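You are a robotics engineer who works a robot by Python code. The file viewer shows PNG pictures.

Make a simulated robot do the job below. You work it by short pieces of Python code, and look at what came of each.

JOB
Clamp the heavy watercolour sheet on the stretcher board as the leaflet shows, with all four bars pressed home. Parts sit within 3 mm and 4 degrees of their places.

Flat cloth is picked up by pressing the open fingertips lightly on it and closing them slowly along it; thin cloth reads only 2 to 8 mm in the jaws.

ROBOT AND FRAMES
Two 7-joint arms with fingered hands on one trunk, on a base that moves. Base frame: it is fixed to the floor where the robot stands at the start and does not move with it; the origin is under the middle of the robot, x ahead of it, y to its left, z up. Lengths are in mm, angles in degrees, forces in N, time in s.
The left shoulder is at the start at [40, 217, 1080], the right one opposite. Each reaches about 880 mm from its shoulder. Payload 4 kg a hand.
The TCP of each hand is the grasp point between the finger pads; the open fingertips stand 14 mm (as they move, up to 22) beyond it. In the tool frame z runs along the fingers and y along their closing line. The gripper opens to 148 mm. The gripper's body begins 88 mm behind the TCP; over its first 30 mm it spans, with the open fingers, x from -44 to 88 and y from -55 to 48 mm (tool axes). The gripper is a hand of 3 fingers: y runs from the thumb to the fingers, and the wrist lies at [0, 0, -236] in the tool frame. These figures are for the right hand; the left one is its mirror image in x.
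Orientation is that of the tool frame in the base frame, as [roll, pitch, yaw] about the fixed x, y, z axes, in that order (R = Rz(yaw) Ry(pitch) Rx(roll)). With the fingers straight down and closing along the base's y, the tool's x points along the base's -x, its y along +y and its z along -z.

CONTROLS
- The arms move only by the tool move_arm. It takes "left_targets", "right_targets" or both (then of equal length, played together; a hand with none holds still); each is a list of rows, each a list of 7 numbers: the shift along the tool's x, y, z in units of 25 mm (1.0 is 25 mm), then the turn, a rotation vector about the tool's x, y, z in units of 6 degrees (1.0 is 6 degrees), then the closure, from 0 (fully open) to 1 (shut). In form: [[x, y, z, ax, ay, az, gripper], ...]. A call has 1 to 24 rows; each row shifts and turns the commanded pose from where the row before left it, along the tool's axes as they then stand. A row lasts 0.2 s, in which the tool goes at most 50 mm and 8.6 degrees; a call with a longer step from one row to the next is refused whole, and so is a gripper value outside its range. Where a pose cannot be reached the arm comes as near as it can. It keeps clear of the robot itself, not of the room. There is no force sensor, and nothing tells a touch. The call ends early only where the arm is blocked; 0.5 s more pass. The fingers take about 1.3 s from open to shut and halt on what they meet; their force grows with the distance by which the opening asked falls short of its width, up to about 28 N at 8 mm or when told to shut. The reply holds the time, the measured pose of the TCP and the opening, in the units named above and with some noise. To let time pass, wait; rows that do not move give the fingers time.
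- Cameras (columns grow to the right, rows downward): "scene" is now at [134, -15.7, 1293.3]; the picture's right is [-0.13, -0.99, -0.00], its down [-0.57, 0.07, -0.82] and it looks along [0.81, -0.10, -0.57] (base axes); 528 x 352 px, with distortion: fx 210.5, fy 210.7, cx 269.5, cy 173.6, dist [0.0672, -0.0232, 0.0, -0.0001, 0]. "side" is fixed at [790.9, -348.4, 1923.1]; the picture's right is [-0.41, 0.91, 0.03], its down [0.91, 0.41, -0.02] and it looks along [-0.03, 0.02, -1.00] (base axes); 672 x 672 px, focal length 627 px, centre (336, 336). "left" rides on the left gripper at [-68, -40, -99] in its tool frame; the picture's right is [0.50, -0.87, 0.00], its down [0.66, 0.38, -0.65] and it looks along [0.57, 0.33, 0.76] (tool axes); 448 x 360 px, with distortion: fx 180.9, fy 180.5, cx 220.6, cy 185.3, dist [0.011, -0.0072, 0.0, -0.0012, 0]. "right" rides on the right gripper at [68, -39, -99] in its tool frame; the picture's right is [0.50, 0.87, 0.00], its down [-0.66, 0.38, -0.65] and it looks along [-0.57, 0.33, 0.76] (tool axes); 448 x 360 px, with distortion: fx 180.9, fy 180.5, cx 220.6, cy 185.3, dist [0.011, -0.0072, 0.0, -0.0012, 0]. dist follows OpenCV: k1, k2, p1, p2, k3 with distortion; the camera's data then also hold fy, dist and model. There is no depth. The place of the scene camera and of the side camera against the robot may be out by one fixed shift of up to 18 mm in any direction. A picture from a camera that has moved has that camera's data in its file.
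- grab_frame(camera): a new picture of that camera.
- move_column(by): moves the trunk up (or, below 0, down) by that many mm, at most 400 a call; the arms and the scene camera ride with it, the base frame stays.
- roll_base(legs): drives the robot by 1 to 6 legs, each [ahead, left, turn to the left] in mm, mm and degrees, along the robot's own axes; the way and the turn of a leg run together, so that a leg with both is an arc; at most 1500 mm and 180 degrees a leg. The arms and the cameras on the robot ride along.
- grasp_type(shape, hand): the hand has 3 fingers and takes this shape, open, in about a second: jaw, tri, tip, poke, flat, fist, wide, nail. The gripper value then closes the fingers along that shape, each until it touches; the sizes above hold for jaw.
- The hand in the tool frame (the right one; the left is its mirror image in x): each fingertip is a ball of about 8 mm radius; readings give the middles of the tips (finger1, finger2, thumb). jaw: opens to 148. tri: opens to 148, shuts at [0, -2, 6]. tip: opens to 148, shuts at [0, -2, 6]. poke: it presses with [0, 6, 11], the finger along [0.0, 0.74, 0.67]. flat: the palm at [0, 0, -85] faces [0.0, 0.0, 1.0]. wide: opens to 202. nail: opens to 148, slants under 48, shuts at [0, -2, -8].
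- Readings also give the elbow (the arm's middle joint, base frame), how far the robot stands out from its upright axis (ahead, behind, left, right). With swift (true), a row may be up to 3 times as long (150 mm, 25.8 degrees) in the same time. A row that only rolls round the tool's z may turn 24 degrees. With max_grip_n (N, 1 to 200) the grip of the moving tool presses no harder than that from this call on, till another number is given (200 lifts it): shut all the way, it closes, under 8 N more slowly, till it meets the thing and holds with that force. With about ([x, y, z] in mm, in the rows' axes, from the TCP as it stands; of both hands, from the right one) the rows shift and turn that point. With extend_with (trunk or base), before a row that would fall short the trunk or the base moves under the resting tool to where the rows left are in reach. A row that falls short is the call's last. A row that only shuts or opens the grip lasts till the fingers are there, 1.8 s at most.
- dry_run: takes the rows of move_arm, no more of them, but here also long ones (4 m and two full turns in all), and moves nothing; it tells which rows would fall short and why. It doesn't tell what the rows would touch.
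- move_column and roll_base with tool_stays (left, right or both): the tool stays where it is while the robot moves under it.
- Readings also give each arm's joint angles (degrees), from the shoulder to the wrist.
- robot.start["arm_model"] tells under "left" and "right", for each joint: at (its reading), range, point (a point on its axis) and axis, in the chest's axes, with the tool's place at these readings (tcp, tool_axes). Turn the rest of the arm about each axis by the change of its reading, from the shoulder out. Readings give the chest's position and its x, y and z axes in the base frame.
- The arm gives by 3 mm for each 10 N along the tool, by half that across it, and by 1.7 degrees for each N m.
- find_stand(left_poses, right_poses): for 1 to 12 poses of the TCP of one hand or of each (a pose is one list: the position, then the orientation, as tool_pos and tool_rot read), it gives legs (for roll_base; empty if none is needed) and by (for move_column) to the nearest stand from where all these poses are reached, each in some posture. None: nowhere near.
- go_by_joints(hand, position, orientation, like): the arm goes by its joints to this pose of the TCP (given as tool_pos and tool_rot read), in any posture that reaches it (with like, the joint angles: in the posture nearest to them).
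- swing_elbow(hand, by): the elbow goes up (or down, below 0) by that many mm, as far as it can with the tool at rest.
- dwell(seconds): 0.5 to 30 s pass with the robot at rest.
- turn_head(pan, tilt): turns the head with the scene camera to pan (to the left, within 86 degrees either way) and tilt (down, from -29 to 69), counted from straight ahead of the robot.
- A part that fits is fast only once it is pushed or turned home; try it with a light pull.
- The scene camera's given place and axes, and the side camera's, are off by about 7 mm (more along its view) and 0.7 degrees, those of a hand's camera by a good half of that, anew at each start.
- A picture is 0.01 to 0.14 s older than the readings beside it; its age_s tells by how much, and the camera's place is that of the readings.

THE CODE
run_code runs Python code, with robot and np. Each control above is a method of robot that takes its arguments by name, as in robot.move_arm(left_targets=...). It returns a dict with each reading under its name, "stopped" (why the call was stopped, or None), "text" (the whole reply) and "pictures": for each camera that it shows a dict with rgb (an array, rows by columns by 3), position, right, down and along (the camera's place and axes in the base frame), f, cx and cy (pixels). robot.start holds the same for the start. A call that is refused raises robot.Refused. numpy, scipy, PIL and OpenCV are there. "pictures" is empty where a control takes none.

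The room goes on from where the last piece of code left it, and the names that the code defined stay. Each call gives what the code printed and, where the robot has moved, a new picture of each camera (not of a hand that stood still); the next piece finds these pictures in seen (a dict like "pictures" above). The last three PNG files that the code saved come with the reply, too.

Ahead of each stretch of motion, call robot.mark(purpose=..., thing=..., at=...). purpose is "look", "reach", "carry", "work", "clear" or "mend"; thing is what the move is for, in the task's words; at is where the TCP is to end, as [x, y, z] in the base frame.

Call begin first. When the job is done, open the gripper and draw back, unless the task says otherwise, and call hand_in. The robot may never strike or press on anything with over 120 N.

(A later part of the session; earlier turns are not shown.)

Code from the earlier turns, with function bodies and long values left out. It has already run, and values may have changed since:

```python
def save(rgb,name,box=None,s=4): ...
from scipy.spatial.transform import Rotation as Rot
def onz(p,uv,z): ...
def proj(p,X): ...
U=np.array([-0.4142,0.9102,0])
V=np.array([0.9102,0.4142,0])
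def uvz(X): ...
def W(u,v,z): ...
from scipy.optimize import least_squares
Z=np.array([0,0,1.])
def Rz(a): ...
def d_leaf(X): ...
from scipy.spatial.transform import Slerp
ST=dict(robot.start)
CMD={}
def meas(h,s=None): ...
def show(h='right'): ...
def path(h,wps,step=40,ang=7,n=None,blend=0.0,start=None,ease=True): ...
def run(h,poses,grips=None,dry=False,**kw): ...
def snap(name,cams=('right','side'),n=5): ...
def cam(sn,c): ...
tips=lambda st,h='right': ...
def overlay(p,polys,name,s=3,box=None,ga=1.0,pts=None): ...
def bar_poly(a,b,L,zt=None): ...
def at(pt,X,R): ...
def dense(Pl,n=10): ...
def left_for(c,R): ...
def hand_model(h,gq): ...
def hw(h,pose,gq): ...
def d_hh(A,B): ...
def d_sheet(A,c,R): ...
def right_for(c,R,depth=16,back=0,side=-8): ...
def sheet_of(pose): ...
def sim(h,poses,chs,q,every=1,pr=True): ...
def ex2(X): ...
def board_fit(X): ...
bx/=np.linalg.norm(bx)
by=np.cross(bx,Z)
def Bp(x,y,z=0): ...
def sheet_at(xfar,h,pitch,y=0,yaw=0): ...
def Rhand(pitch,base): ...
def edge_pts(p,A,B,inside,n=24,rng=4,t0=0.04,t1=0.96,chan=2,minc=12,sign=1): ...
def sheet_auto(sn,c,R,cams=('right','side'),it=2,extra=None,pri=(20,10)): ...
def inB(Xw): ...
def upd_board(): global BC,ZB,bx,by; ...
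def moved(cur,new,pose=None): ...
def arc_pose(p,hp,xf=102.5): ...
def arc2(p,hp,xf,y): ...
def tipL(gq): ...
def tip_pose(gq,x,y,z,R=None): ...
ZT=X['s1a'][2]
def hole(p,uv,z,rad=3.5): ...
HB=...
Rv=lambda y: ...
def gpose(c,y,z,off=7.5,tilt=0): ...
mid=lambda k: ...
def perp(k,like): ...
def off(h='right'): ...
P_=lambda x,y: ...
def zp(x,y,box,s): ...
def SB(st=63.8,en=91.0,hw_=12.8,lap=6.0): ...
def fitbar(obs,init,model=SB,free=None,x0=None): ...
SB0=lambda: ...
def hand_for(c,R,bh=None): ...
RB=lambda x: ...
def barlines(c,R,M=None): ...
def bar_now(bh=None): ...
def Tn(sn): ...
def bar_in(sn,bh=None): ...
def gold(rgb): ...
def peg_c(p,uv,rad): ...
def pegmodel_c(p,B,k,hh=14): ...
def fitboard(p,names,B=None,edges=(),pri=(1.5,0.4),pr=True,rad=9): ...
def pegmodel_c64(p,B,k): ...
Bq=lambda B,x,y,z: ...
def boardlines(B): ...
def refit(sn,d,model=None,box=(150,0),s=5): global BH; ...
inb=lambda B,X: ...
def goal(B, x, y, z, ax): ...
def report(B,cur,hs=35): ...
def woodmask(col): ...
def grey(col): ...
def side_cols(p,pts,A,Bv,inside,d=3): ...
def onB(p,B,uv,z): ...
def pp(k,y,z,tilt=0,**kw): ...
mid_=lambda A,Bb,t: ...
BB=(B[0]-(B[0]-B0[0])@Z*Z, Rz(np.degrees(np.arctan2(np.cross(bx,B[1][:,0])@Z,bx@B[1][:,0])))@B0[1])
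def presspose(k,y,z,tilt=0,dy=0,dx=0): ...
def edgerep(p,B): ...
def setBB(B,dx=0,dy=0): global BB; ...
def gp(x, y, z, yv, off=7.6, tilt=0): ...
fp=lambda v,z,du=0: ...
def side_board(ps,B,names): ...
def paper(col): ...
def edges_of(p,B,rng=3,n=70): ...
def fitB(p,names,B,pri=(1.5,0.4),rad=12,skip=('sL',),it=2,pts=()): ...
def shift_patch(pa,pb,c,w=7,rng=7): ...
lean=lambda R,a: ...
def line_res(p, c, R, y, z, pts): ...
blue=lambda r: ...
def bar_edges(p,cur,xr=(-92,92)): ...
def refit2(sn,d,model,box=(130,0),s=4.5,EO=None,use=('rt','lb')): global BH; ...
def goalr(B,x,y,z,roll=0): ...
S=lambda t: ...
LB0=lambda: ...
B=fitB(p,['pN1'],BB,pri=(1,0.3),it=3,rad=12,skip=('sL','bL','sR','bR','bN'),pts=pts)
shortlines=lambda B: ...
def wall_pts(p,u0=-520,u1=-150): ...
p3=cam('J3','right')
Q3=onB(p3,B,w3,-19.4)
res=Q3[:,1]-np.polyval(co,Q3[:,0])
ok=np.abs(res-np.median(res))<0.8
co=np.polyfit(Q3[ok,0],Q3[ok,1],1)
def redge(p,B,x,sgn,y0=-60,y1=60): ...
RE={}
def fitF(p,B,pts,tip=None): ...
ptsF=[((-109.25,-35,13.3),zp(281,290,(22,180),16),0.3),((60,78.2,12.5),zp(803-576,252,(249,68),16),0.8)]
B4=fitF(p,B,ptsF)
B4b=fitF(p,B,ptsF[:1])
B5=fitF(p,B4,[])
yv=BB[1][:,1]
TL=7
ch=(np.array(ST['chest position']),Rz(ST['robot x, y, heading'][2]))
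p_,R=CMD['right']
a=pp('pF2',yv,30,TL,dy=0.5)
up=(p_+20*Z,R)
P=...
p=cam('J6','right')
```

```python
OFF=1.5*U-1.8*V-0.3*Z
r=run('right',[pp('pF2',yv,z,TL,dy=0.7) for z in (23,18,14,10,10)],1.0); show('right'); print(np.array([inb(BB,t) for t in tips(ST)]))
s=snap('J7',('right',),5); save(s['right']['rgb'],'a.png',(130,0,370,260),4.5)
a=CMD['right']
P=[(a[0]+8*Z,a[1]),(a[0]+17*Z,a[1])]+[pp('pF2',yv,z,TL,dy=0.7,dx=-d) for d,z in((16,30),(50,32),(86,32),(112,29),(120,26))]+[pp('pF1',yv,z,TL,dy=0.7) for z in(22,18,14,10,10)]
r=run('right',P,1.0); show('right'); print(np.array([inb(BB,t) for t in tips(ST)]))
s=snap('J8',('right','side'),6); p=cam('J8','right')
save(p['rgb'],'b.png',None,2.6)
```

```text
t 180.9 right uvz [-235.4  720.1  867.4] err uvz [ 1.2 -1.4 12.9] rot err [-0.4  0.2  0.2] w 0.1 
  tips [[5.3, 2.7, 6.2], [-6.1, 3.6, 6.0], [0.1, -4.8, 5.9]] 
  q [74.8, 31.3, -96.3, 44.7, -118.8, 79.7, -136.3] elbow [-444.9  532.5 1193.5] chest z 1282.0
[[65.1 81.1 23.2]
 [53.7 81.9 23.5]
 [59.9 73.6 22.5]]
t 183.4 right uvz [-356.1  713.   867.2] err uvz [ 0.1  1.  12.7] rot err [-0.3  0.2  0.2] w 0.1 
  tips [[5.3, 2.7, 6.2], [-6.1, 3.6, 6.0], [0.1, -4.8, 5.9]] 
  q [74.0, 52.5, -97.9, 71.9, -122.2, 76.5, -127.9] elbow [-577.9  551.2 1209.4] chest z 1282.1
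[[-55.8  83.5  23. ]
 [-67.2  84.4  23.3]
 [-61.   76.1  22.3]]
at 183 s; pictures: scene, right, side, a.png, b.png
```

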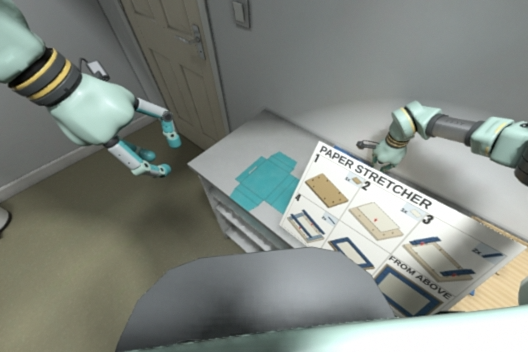

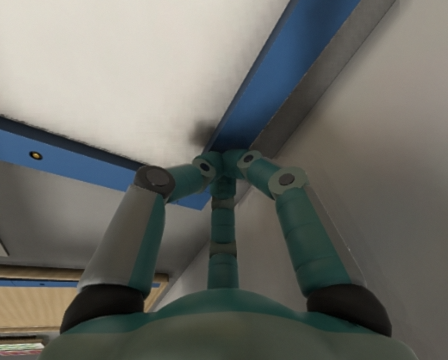

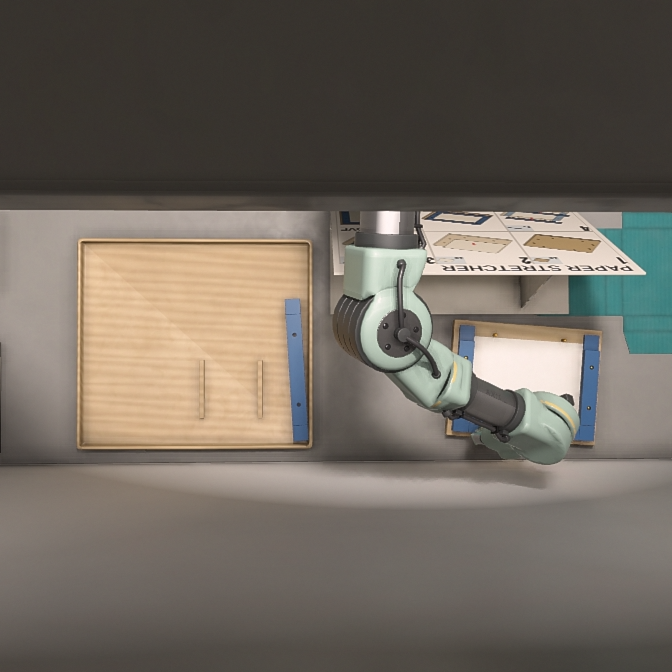

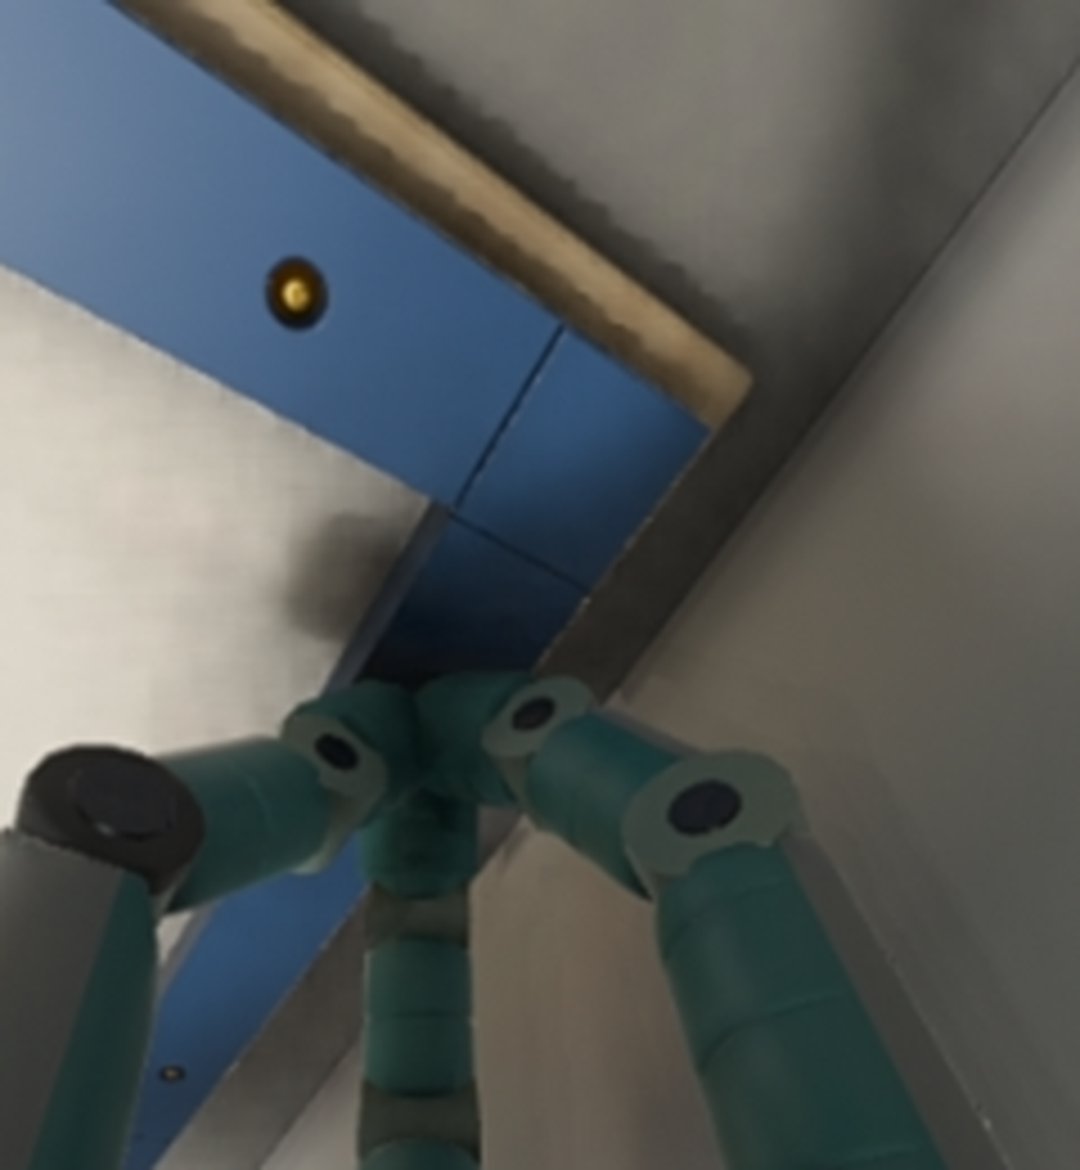

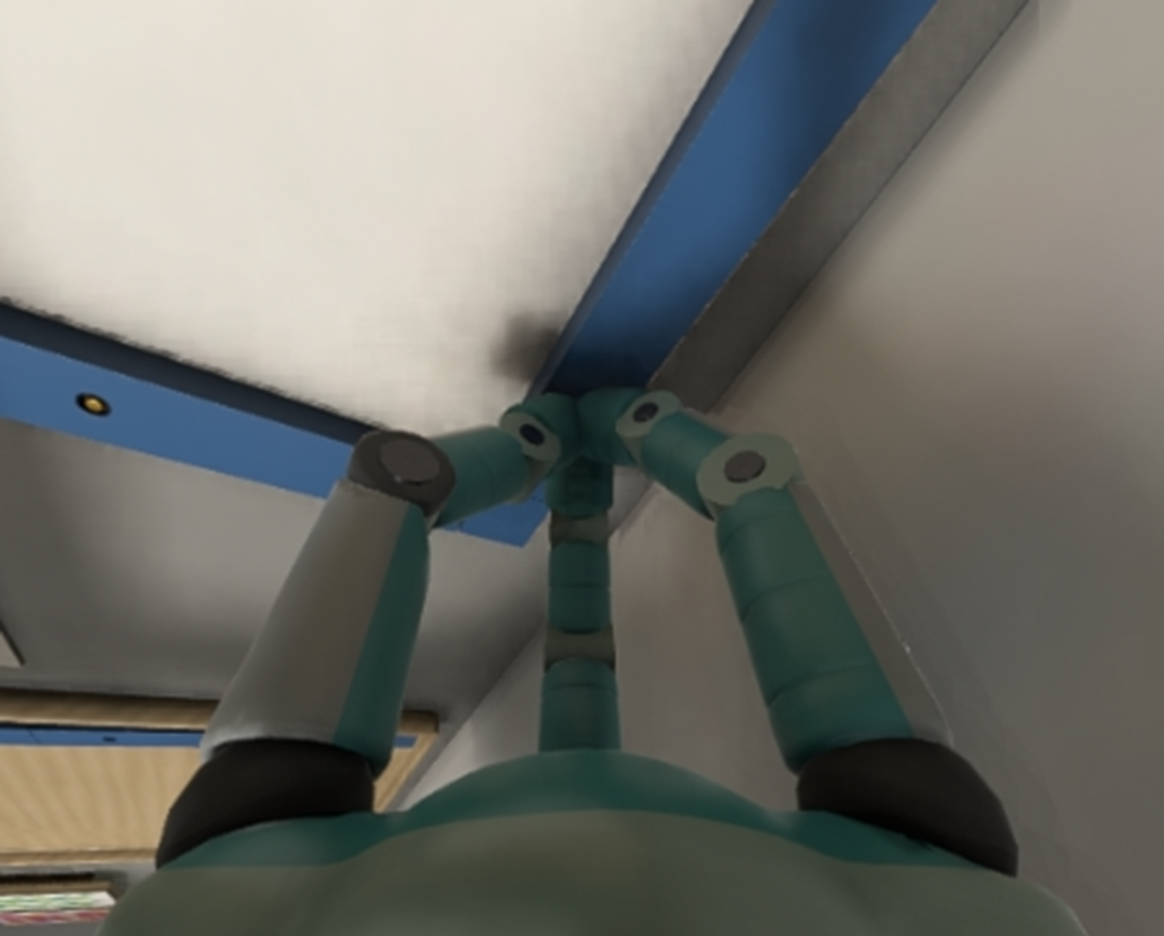

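```python
y2=perp('l2',-U); R2=Rv(y2); c=mid('l2').copy(); TH=np.array([0,-31.7,6.])
edge=c-12.3*y2   # the bar's rim-side top edge at its middle
OFF=1.2*U-1.2*V+0.8*Z
hov=at(TH,edge+(10+24)*Z,R2); hov=(hov[0]-OFF,R2); a=CMD['right']
sl=Slerp([0,1],Rot.from_matrix([a[1],R2])); S=lambda t:sl(t).as_matrix()
pre=[(a[0]+10*Z,a[1]),(a[0]+28*Z-3*U-3*V,a[1])]
P=pre+path('right',[(W(-400,680,905),S(0.12)),(W(-520,640,915),S(0.5)),(hov[0]+20*Z+45*U,S(0.93)),(hov[0]+5*Z+6*U,R2),hov],step=42,ang=7.8,blend=30,start=pre[-1])
gr=list(np.interp(np.arange(len(P)),[0,3,9],[1,1,0.68]))
ch=(np.array(ST['chest position']),Rz(ST['robot x, y, heading'][2]))
q=sim('right',P,ch,np.array(ST['right_joint angles']),every=4)
print([int(max((uvz(X_)[:,1]+r_))) for X_,r_ in (hw('right',pz,g_) for pz,g_ in zip(P,gr))],len(P))
robot.mark(purpose='reach',thing='long bar',at=[float(x) for x in at(TH,edge+10*Z,R2)[0]])
r=run('right',P,gr); show('right')
s=snap('K0',('right','side'),6); p=cam('K0','right')
rim=[dense(np.array([W(-663,420,840),W(-663,740,840)])),dense(np.array([W(-741,597,834),W(-741,697,834)]))]
overlay(p,[dense(bar_poly(*HB['l2'],244))]+rim,'a.png',s=2.6,pts=HB['l2'])
for h_ in HB['l2']:
    uv=proj(p,[h_])[0]; print(uv, uvz(hole(p,uv,ZT,6))-uvz(h_))
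print(uvz(Tn('K0')[0]-CMD['right'][0]))
save(s['side']['rgb'],'b.png',(430,305,620,460),6)
```

```text
[  73.2   51.6  -97.7   69.1 -121.    76.  -129.9] 0.0 {'up': 132, 'fore': 135, 'hand': 203, 'wall': 86, 'elbow': [-571.0, 545.0, 1208.0]}
   [  75.8   67.2  -97.    91.3 -125.8   82.6 -107.7] 0.0 {'up': 160, 'fore': 150, 'hand': 170, 'wall': 123, 'elbow': [-665.0, 532.0, 1239.0]}
   [  71.6   83.8  -96.1  101.5 -122.9   79.1  -83.7] 0.0 {'up': 207, 'fore': 137, 'hand': 146, 'wall': 146, 'elbow': [-759.0, 488.0, 1259.0]}
   [  67.9   96.1 -101.9   98.1 -111.1   66.1  -67.8] 0.0 {'up': 254, 'fore': 142, 'hand': 143, 'wall': 153, 'elbow': [-818.0, 439.0, 1282.0]}
   [  66.9   97.4 -105.6   93.7 -105.4   60.3  -68.7] 0.0 {'up': 259, 'fore': 155, 'hand': 158, 'wall': 153, 'elbow': [-824.0, 433.0, 1284.0]}
[748, 745, 734, 718, 714, 710, 706, 703, 702, 699, 694, 697, 702, 705, 706] 15
t 187.7 right uvz [-701.6  614.3  875.4] err uvz [ 2.3 -2.5 -0.1] rot err [-0.2  0.1 -0.1] w 46.6 
  tips [[26.8, 16.0, 6.5], [-26.9, 15.7, 6.3], [-0.2, -33.0, 6.7]] 
  q [63.6, 98.9, -101.6, 96.9, -106.9, 60.8, -66.7] elbow [-827.3  430.9 1283.6] chest z 1275.7
[174.8 185.7] [-0.4  2.   0. ]
[241.   64.7] [0.4 0.9 0. ]
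[ 2.   0.1 -1.6]
at 188 s; pictures: scene, right, left, side, a.png, b.png
```

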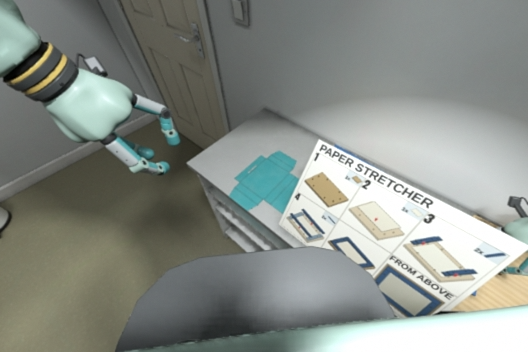

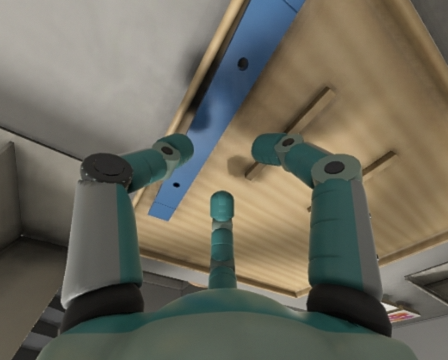

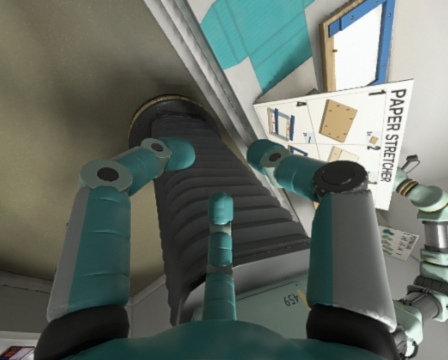

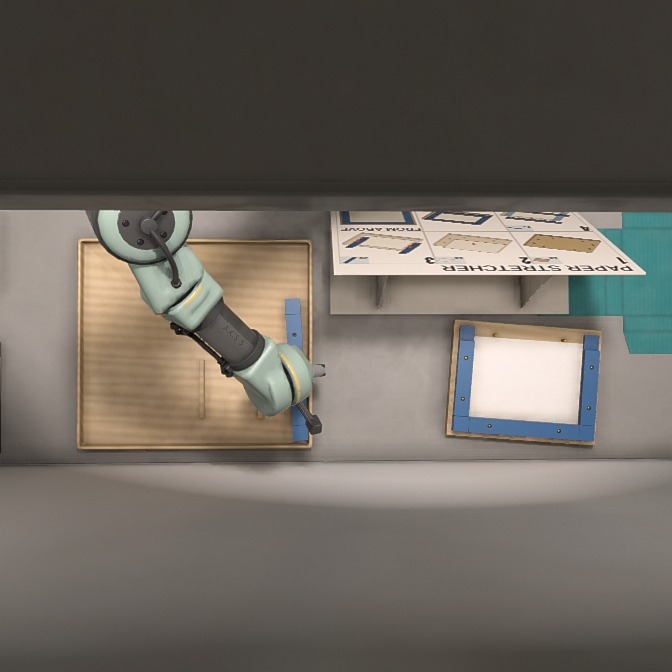

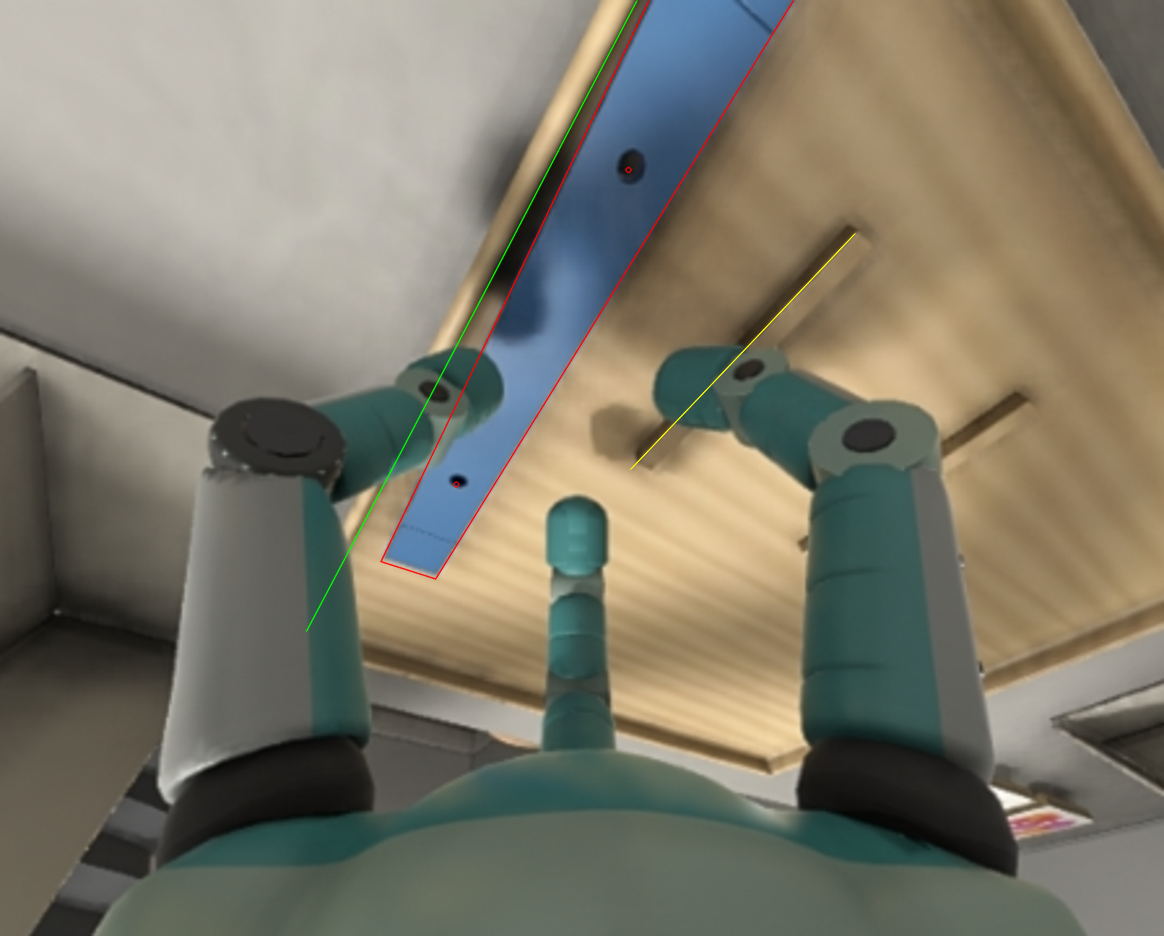

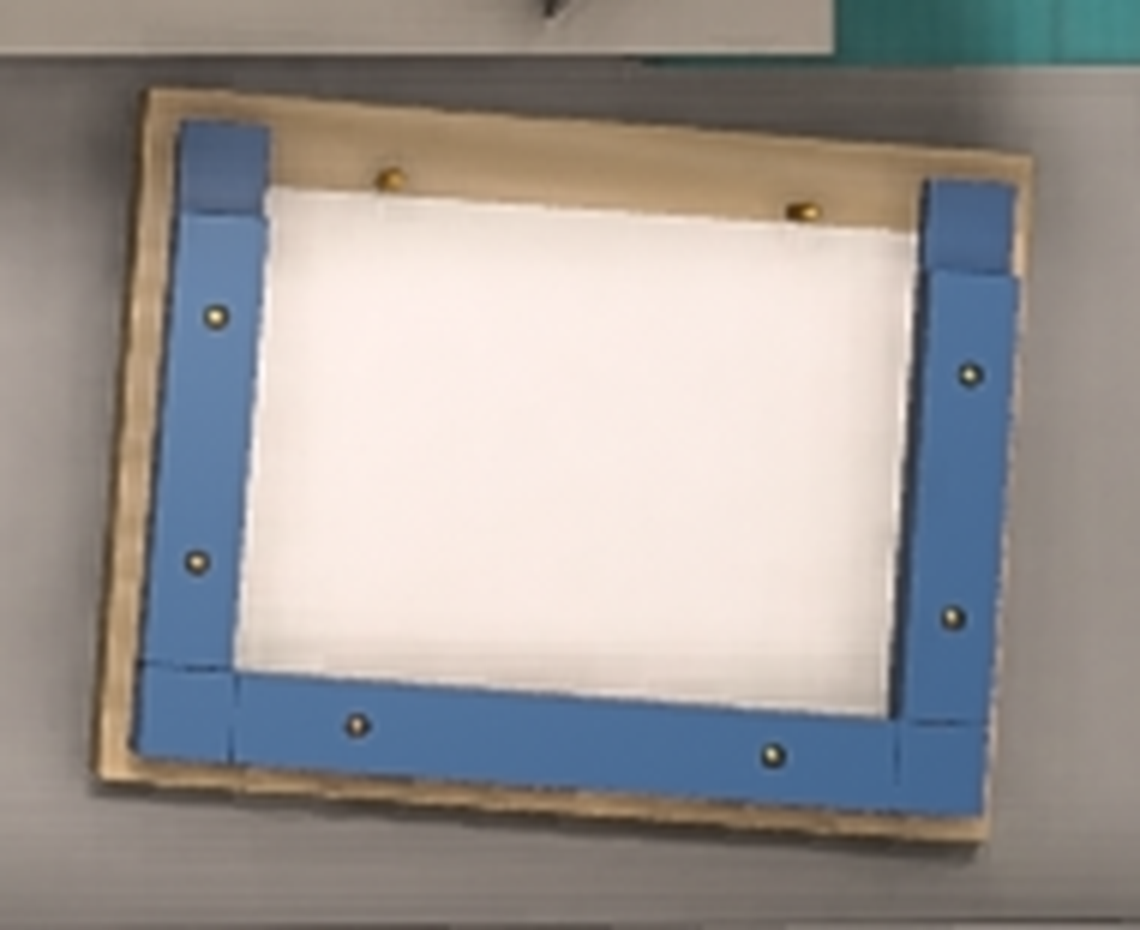

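```python
robot.mark(purpose='work',thing='long bar (slide it clear of the tray rim)',at=[float(x) for x in meas('right')[0]-22*Z+23*y2])
p_,R=CMD['right']; p_=p_+1.5*y2+0.8*V
P=[(p_-z*Z+d*y2,R) for z,d in((9,0),(18,0),(23,0),(26,0.5),(26.3,5),(26.3,11),(26.3,17),(26.3,22.5))]
r=run('right',P,0.68); show('right'); print(uvz(tips(ST)))
s=snap('K1',('right','side'),6); p=cam('K1','right')
overlay(p,[dense(bar_poly(*HB['l2'],244))]+rim,'a.png',s=4.5,box=(130,0,370,260),pts=HB['l2'])
```

```text
t 189.9 right uvz [-726.9  618.3  850.8] err uvz [ 1.  -0.8  1.6] rot err [-0.1  0.1 -0.1] w 48.6 
  tips [[26.8, 16.0, 6.5], [-26.9, 15.7, 6.3], [-0.2, -33.0, 6.7]] 
  q [61.2, 97.5, -105.3, 91.4, -100.6, 53.5, -70.3] elbow [-827.1  434.3 1280.6] chest z 1275.7
[[-741.3  646.   844.4]
 [-744.2  592.4  844.5]
 [-694.   616.1  844. ]]
at 190 s; pictures: scene, right, side, a.png
```

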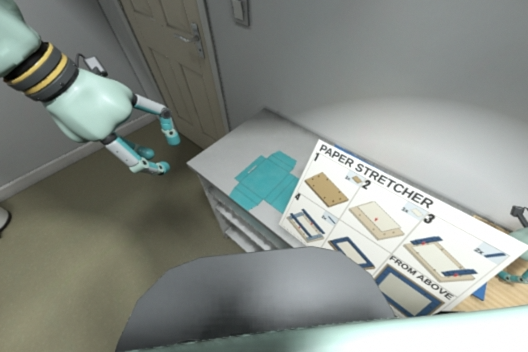

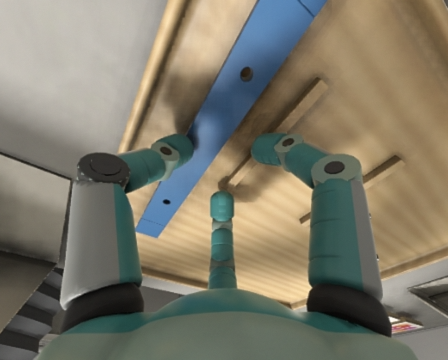

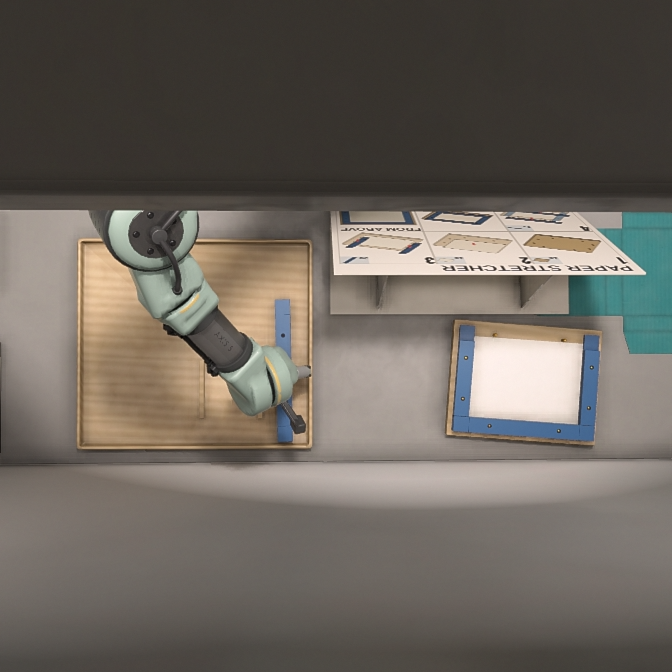

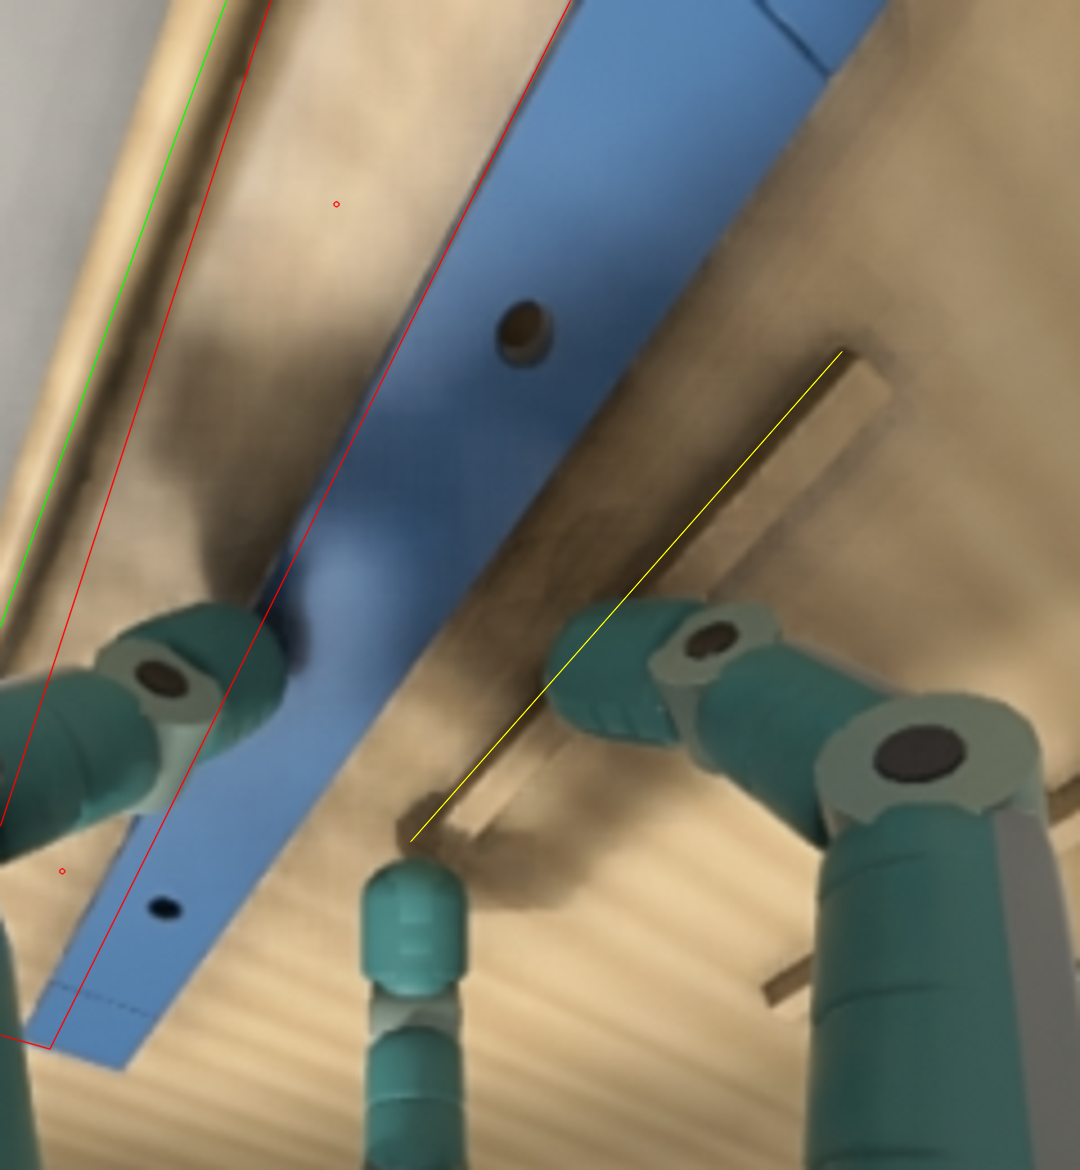

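```python
hs=[hole(p,zp(*v,(130,0),4.5),ZT,r_) for v,r_ in(((165,908),4.5),((525,333),9))]; hs[1]=onz(p,[zp(525,333,(130,0),4.5)],ZT)[0]
print(uvz(np.array(hs)),np.linalg.norm(hs[1]-hs[0])); HB['l2']=hs
T=Tn('K1'); o=T[0]-CMD['right'][0]; print(uvz(o))
y2=perp('l2',-U); R2=Rv(y2); c=mid('l2').copy(); c[2]=834.0
G_l2=at(np.array([0,-8.2,6.3]),c,R2); print(uvz(G_l2[0]), uvz(G_l2[0]+np.array(ST['right_fingertips'])@R2.T))
tg=G_l2[0]-(0.5*U+(o@V)*V+2.8*Z); p_,R=CMD['right']
robot.mark(purpose='reach',thing='long bar',at=[float(x) for x in G_l2[0]])
h_=lambda X,z:np.array([X[0],X[1],z])
P=[(p_+5*Z,R),(h_(0.5*(p_+tg),p_[2]+6),mid_((p_,R),(tg,R2),0.5)[1]),(h_(tg,p_[2]+3),R2),(tg+7*Z,R2),(tg+2*Z,R2),(tg,R2)]
r=run('right',P,0.68); show('right')
s=snap('K2',('right',),6); p=cam('K2','right'); T=Tn('K2')
e=hs[1]-hs[0]; e/=np.linalg.norm(e); cur=(mid('l2'),RB(e)); BH=(T[1].T@(cur[0]-T[0]),T[1].T@cur[1]); print(BH[0])
overlay(p,barlines(*cur,LB0())+rim,'a.png',s=4.5,box=(130,0,370,260))
```

```text
[[-708.   555.4  836.3]
 [-705.6  676.5  836.3]] 121.07334048822091
[1.5 0.2 1.6]
[-715.   616.1  840.3] [[-730.5  643.2  833.8]
 [-731.2  589.5  834. ]
 [-682.   615.3  833.6]]
t 191.7 right uvz [-713.4  614.7  839.3] err uvz [ 2.1 -1.1  1.8] rot err [ 0.1 -0.1 -0.2] w 47.3 
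  tips [[26.8, 16.0, 6.5], [-26.9, 15.7, 6.3], [-0.2, -33.0, 6.7]] 
  q [60.2, 95.9, -105.6, 91.9, -101.4, 51.9, -65.1] elbow [-817.8  443.5 1275. ] chest z 1275.8
[ 0.4 -8.   4.3]
at 192 s; pictures: scene, right, side, a.png
```

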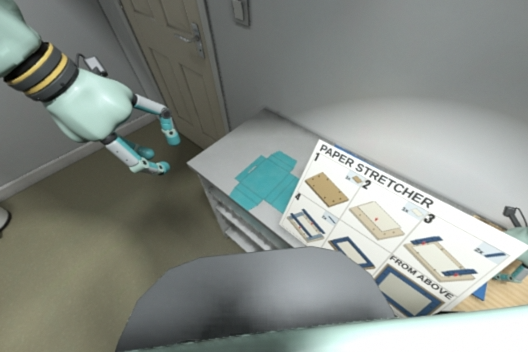

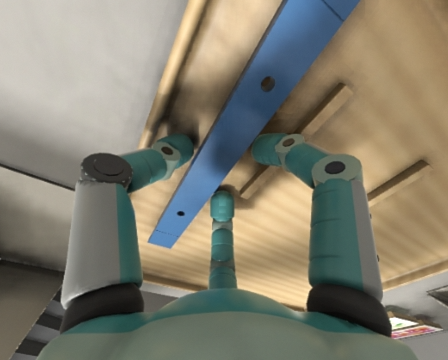

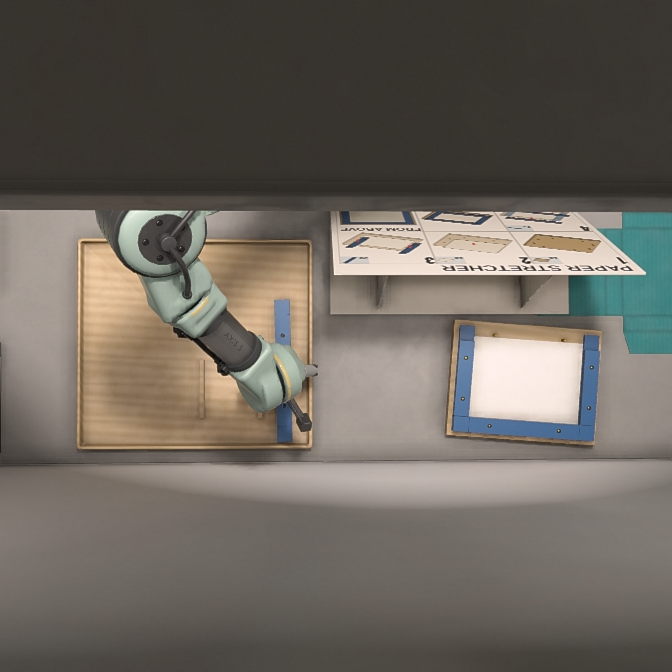

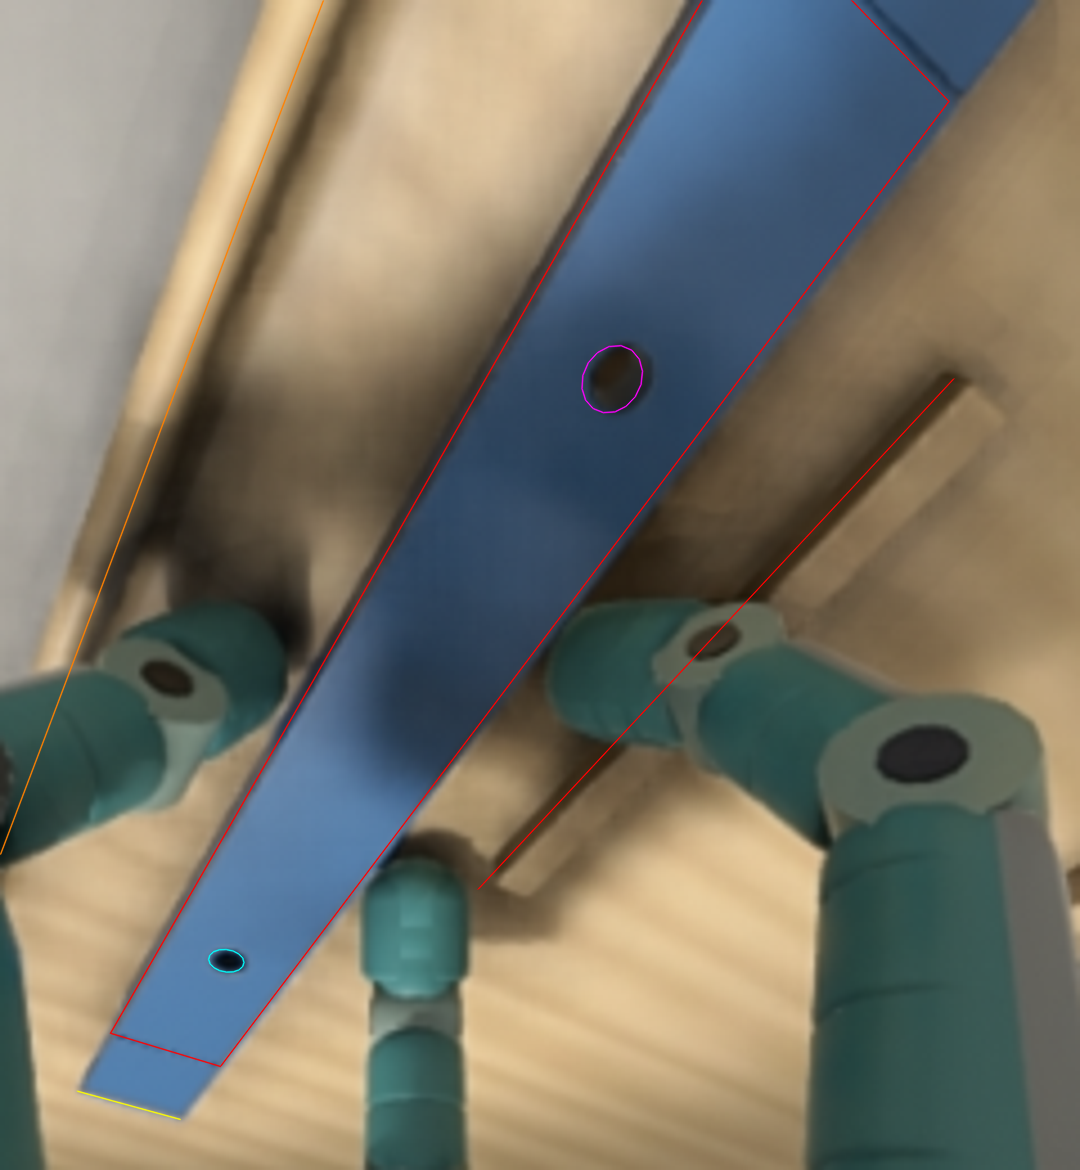

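```python
a=CMD['right']; a=(a[0]-0.6*Z,a[1])
r=run('right',[a],0.69,max_grip_n=4)
r=run('right',[a],0.78); print(ST['right_fingertips'],ST['time'],uvz(off()))
robot.mark(purpose='carry',thing='long bar',at=[float(x) for x in Bq(BB,0,-78.2+7,18)])
r=run('right',[(a[0]+z*Z,a[1]) for z in (0,6,13,24,36,46)]); show('right')
s=snap('K3',('right','side'),6); p=cam('K3','right')
overlay(p,barlines(*bar_in('K3'),LB0()),'a.png',s=4.5,box=(130,0,370,260))
```

```text
[[21.1, 13.0, 5.0], [-21.7, 13.3, 4.5], [-0.5, -26.2, 5.2]] 193.3 [ 2.1 -0.9  2.4]
t 195.0 right uvz [-715.7  615.2  882.3] err uvz [-0.2 -0.6 -0.6] rot err [-0.1  0.1 -0. ] w 37.5 
  tips [[21.1, 13.0, 5.0], [-20.3, 13.2, 4.2], [-0.5, -26.2, 5.2]] 
  q [67.4, 100.6, -104.3, 96.4, -106.7, 62.2, -67.5] elbow [-833.2  423.6 1286.3] chest z 1278.4
at 195 s; pictures: scene, right, side, a.png
```

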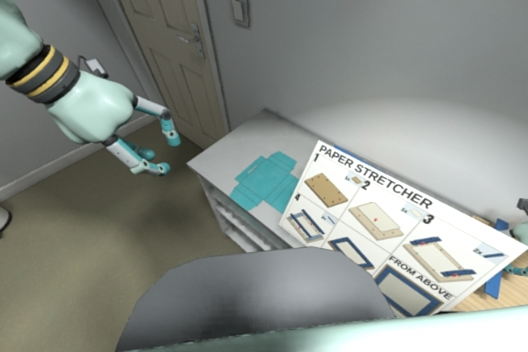

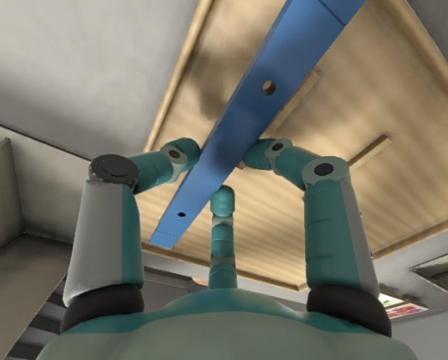

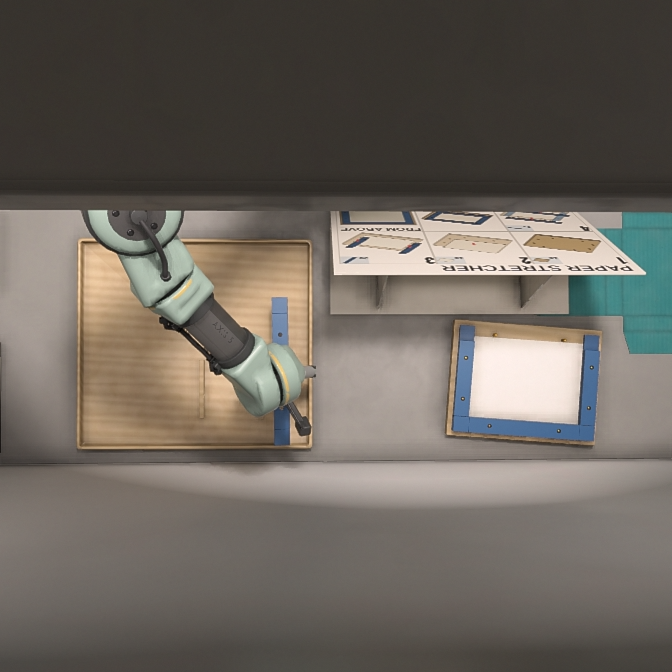

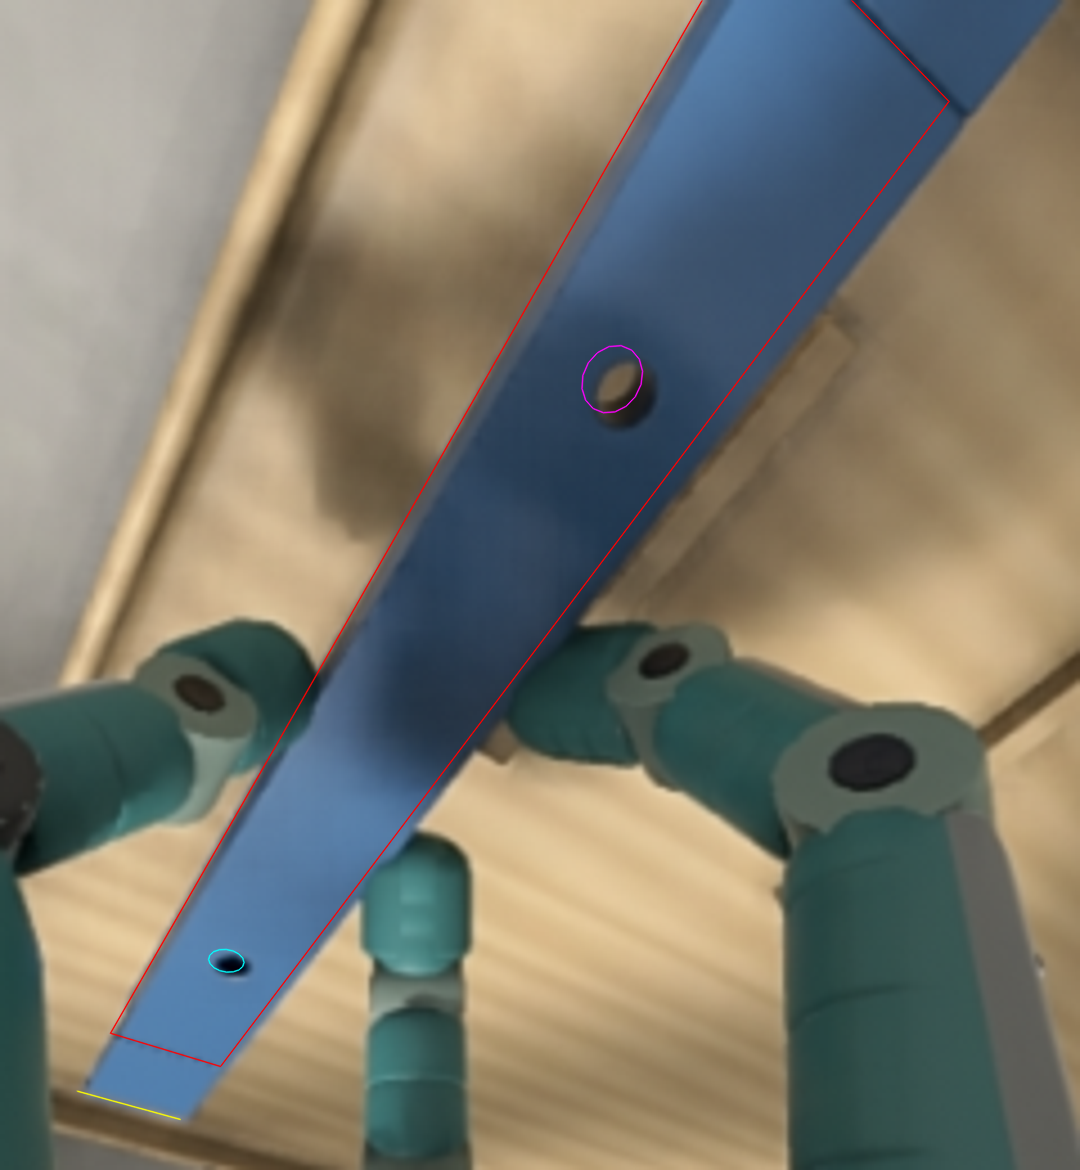

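```python
cur,E=refit2('K3',dict(hF=(627,395),hN=(233,965),sFR=(967,116),sNL=(119,1037),sNR=(226,1068),eNL=(85,1091),eNR=(189,1120)),LB0)
Bs=side_board(cam('K3','side'),BB,['pN1','pN2'])
OFF=1.2*U-1.8*V-0.5*Z
hN=hand_for(*goalr(BB,0,-78.2+22,38,1.0)); hN=(hN[0]-OFF,hN[1]); print(uvz(hN[0]),uvz(hN[0]-236*hN[1][:,2]))
a=CMD['right']; sl=Slerp([0,1],Rot.from_matrix([a[1],hN[1]])); S=lambda t:sl(t).as_matrix()
wps=[(W(-700,618,915),S(0.2)),(W(-600,620,925),S(0.7)),(W(-490,612,922),S(1)),(hN[0]+25*Z-70*U+8*V,hN[1]),hN]
P=path('right',wps,step=38,ang=7,blend=35)
ch=(np.array(ST['chest position']),Rz(ST['robot x, y, heading'][2]))
print(len(P)); q=sim('right',P,ch,np.array(ST['right_joint angles']),every=3)
fin=hand_for(*goalr(BB,0,-78.2,13.3,1.0)); q=sim('right',[fin],ch,q)
sim('right',[presspose('pN2',BB[1][:,1],10,-3),presspose('pN1',BB[1][:,1],10,-3)],ch,q)
for pz in P[::2]:
    c_,R_=pz[0]+pz[1]@BH[0],pz[1]@BH[1]; E=np.array([c_+R_@[s_*122,0,-12] for s_ in(-1,1)]); print(uvz(E).round().tolist(),d_leaf(E).round())
X_,r_=hw('right',fin,0.69); print('hand to leaflet',(d_leaf(X_)-r_).min(), 'least v',[(round(a_[1]-b_),round(a_[0]),round(a_[2])) for a_,b_ in sorted(zip(uvz(X_).tolist(),r_),key=lambda t:t[0][1]-t[1])[:6]])
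ps=cam('K3','side'); save(ps['rgb'],'a.png',(480,255,580,345),9)
r=run('right',P+[fin],dry=True)
```

```text
edges {'rt': 29, 'lb': 33} rms 0.38 in tool [ 0.1 -6.   3.7] rot in tool [-0.2  0.5  0.3] moved by edges [ 0.1 -0.  -0.3 -0.7  0.1 -0.1]
side: shift [ 0.6 -0.4  0.1] res [-0. -0.  0.  0.]
[-286.2  589.9  880.4] [-284.6  595.  1116.4]
20
   [  67.4  100.2 -103.5   95.8 -106.5   63.6  -71.9] 0.0 {'up': 265, 'fore': 163, 'hand': 162, 'wall': 153, 'elbow': [-835.0, 425.0, 1287.0]}
   [  67.3  100.   -97.2   99.3 -110.2   71.3  -90. ] 0.0 {'up': 265, 'fore': 162, 'hand': 152, 'wall': 150, 'elbow': [-833.0, 427.0, 1290.0]}
   [  67.5   95.7  -94.   102.  -114.    75.9 -104. ] 0.0 {'up': 250, 'fore': 150, 'hand': 142, 'wall': 147, 'elbow': [-816.0, 446.0, 1281.0]}
   [  68.8   89.7  -91.9  103.8 -118.    81.  -117.5] 0.0 {'up': 226, 'fore': 144, 'hand': 141, 'wall': 147, 'elbow': [-789.0, 471.0, 1268.0]}
   [  71.6   78.8  -91.8  104.1 -122.4   86.2 -127.9] 0.0 {'up': 185, 'fore': 141, 'hand': 135, 'wall': 152, 'elbow': [-733.0, 508.0, 1248.0]}
   [  72.7   64.   -91.6   99.2 -125.4   89.5 -120.4] 0.0 {'up': 145, 'fore': 134, 'hand': 125, 'wall': 163, 'elbow': [-647.0, 540.0, 1224.0]}
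   [  71.8   49.4  -91.4   88.3 -126.6   89.5 -116.5] 0.0 {'up': 124, 'fore': 116, 'hand': 115, 'wall': 173, 'elbow': [-558.0, 548.0, 1199.0]}
   [  71.6   47.7  -91.4   86.7 -126.7   89.4 -116.4] 0.0 {'up': 121, 'fore': 113, 'hand': 114, 'wall': 175, 'elbow': [-548.0, 547.0, 1196.0]}
   [  68.4   46.7  -91.4   89.1 -129.    87.2 -111.4] 0.0 {'up': 106, 'fore': 88, 'hand': 91, 'wall': 198, 'elbow': [-545.0, 543.0, 1180.0]}
   [  69.4   37.5  -90.4   77.6 -126.    88.2 -114.9] 0.0 {'up': 98, 'fore': 87, 'hand': 96, 'wall': 193, 'elbow': [-487.0, 535.0, 1173.0]}
   [  65.6   55.8  -90.7   98.3 -128.4   84.8 -110.5] 0.0 {'up': 110, 'fore': 84, 'hand': 86, 'wall': 203, 'elbow': [-604.0, 541.0, 1185.0]}
[[-716.0, 494.0, 873.0], [-697.0, 738.0, 875.0]] [152. 338.]
[[-729.0, 500.0, 896.0], [-654.0, 732.0, 897.0]] [155. 315.]
[[-726.0, 511.0, 902.0], [-600.0, 720.0, 903.0]] [158. 300.]
[[-718.0, 528.0, 906.0], [-547.0, 702.0, 906.0]] [163. 284.]
[[-704.0, 549.0, 909.0], [-498.0, 680.0, 908.0]] [170. 263.]
[[-666.0, 571.0, 908.0], [-435.0, 650.0, 908.0]] [174. 238.]
[[-614.0, 594.0, 906.0], [-372.0, 618.0, 906.0]] [190. 211.]
[[-546.0, 589.0, 898.0], [-303.0, 608.0, 898.0]] [190. 207.]
[[-475.0, 582.0, 887.0], [-232.0, 601.0, 887.0]] [189. 206.]
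[[-417.0, 575.0, 869.0], [-174.0, 594.0, 869.0]] [193. 211.]
hand to leaflet 29.377902915339334 least v [(496, -279, 899), (496, -279, 899), (501, -279, 888), (504, -279, 911), (505, -279, 877), (509, -282, 1091)]
every row is in reach
right fingertips at the last pose, as now bent (base frame): [[636.0, 1.0, 849.0], [650.0, -39.0, 850.0], [607.0, -32.0, 850.0]]
at 195 s; pictures: scene, side, a.png
```

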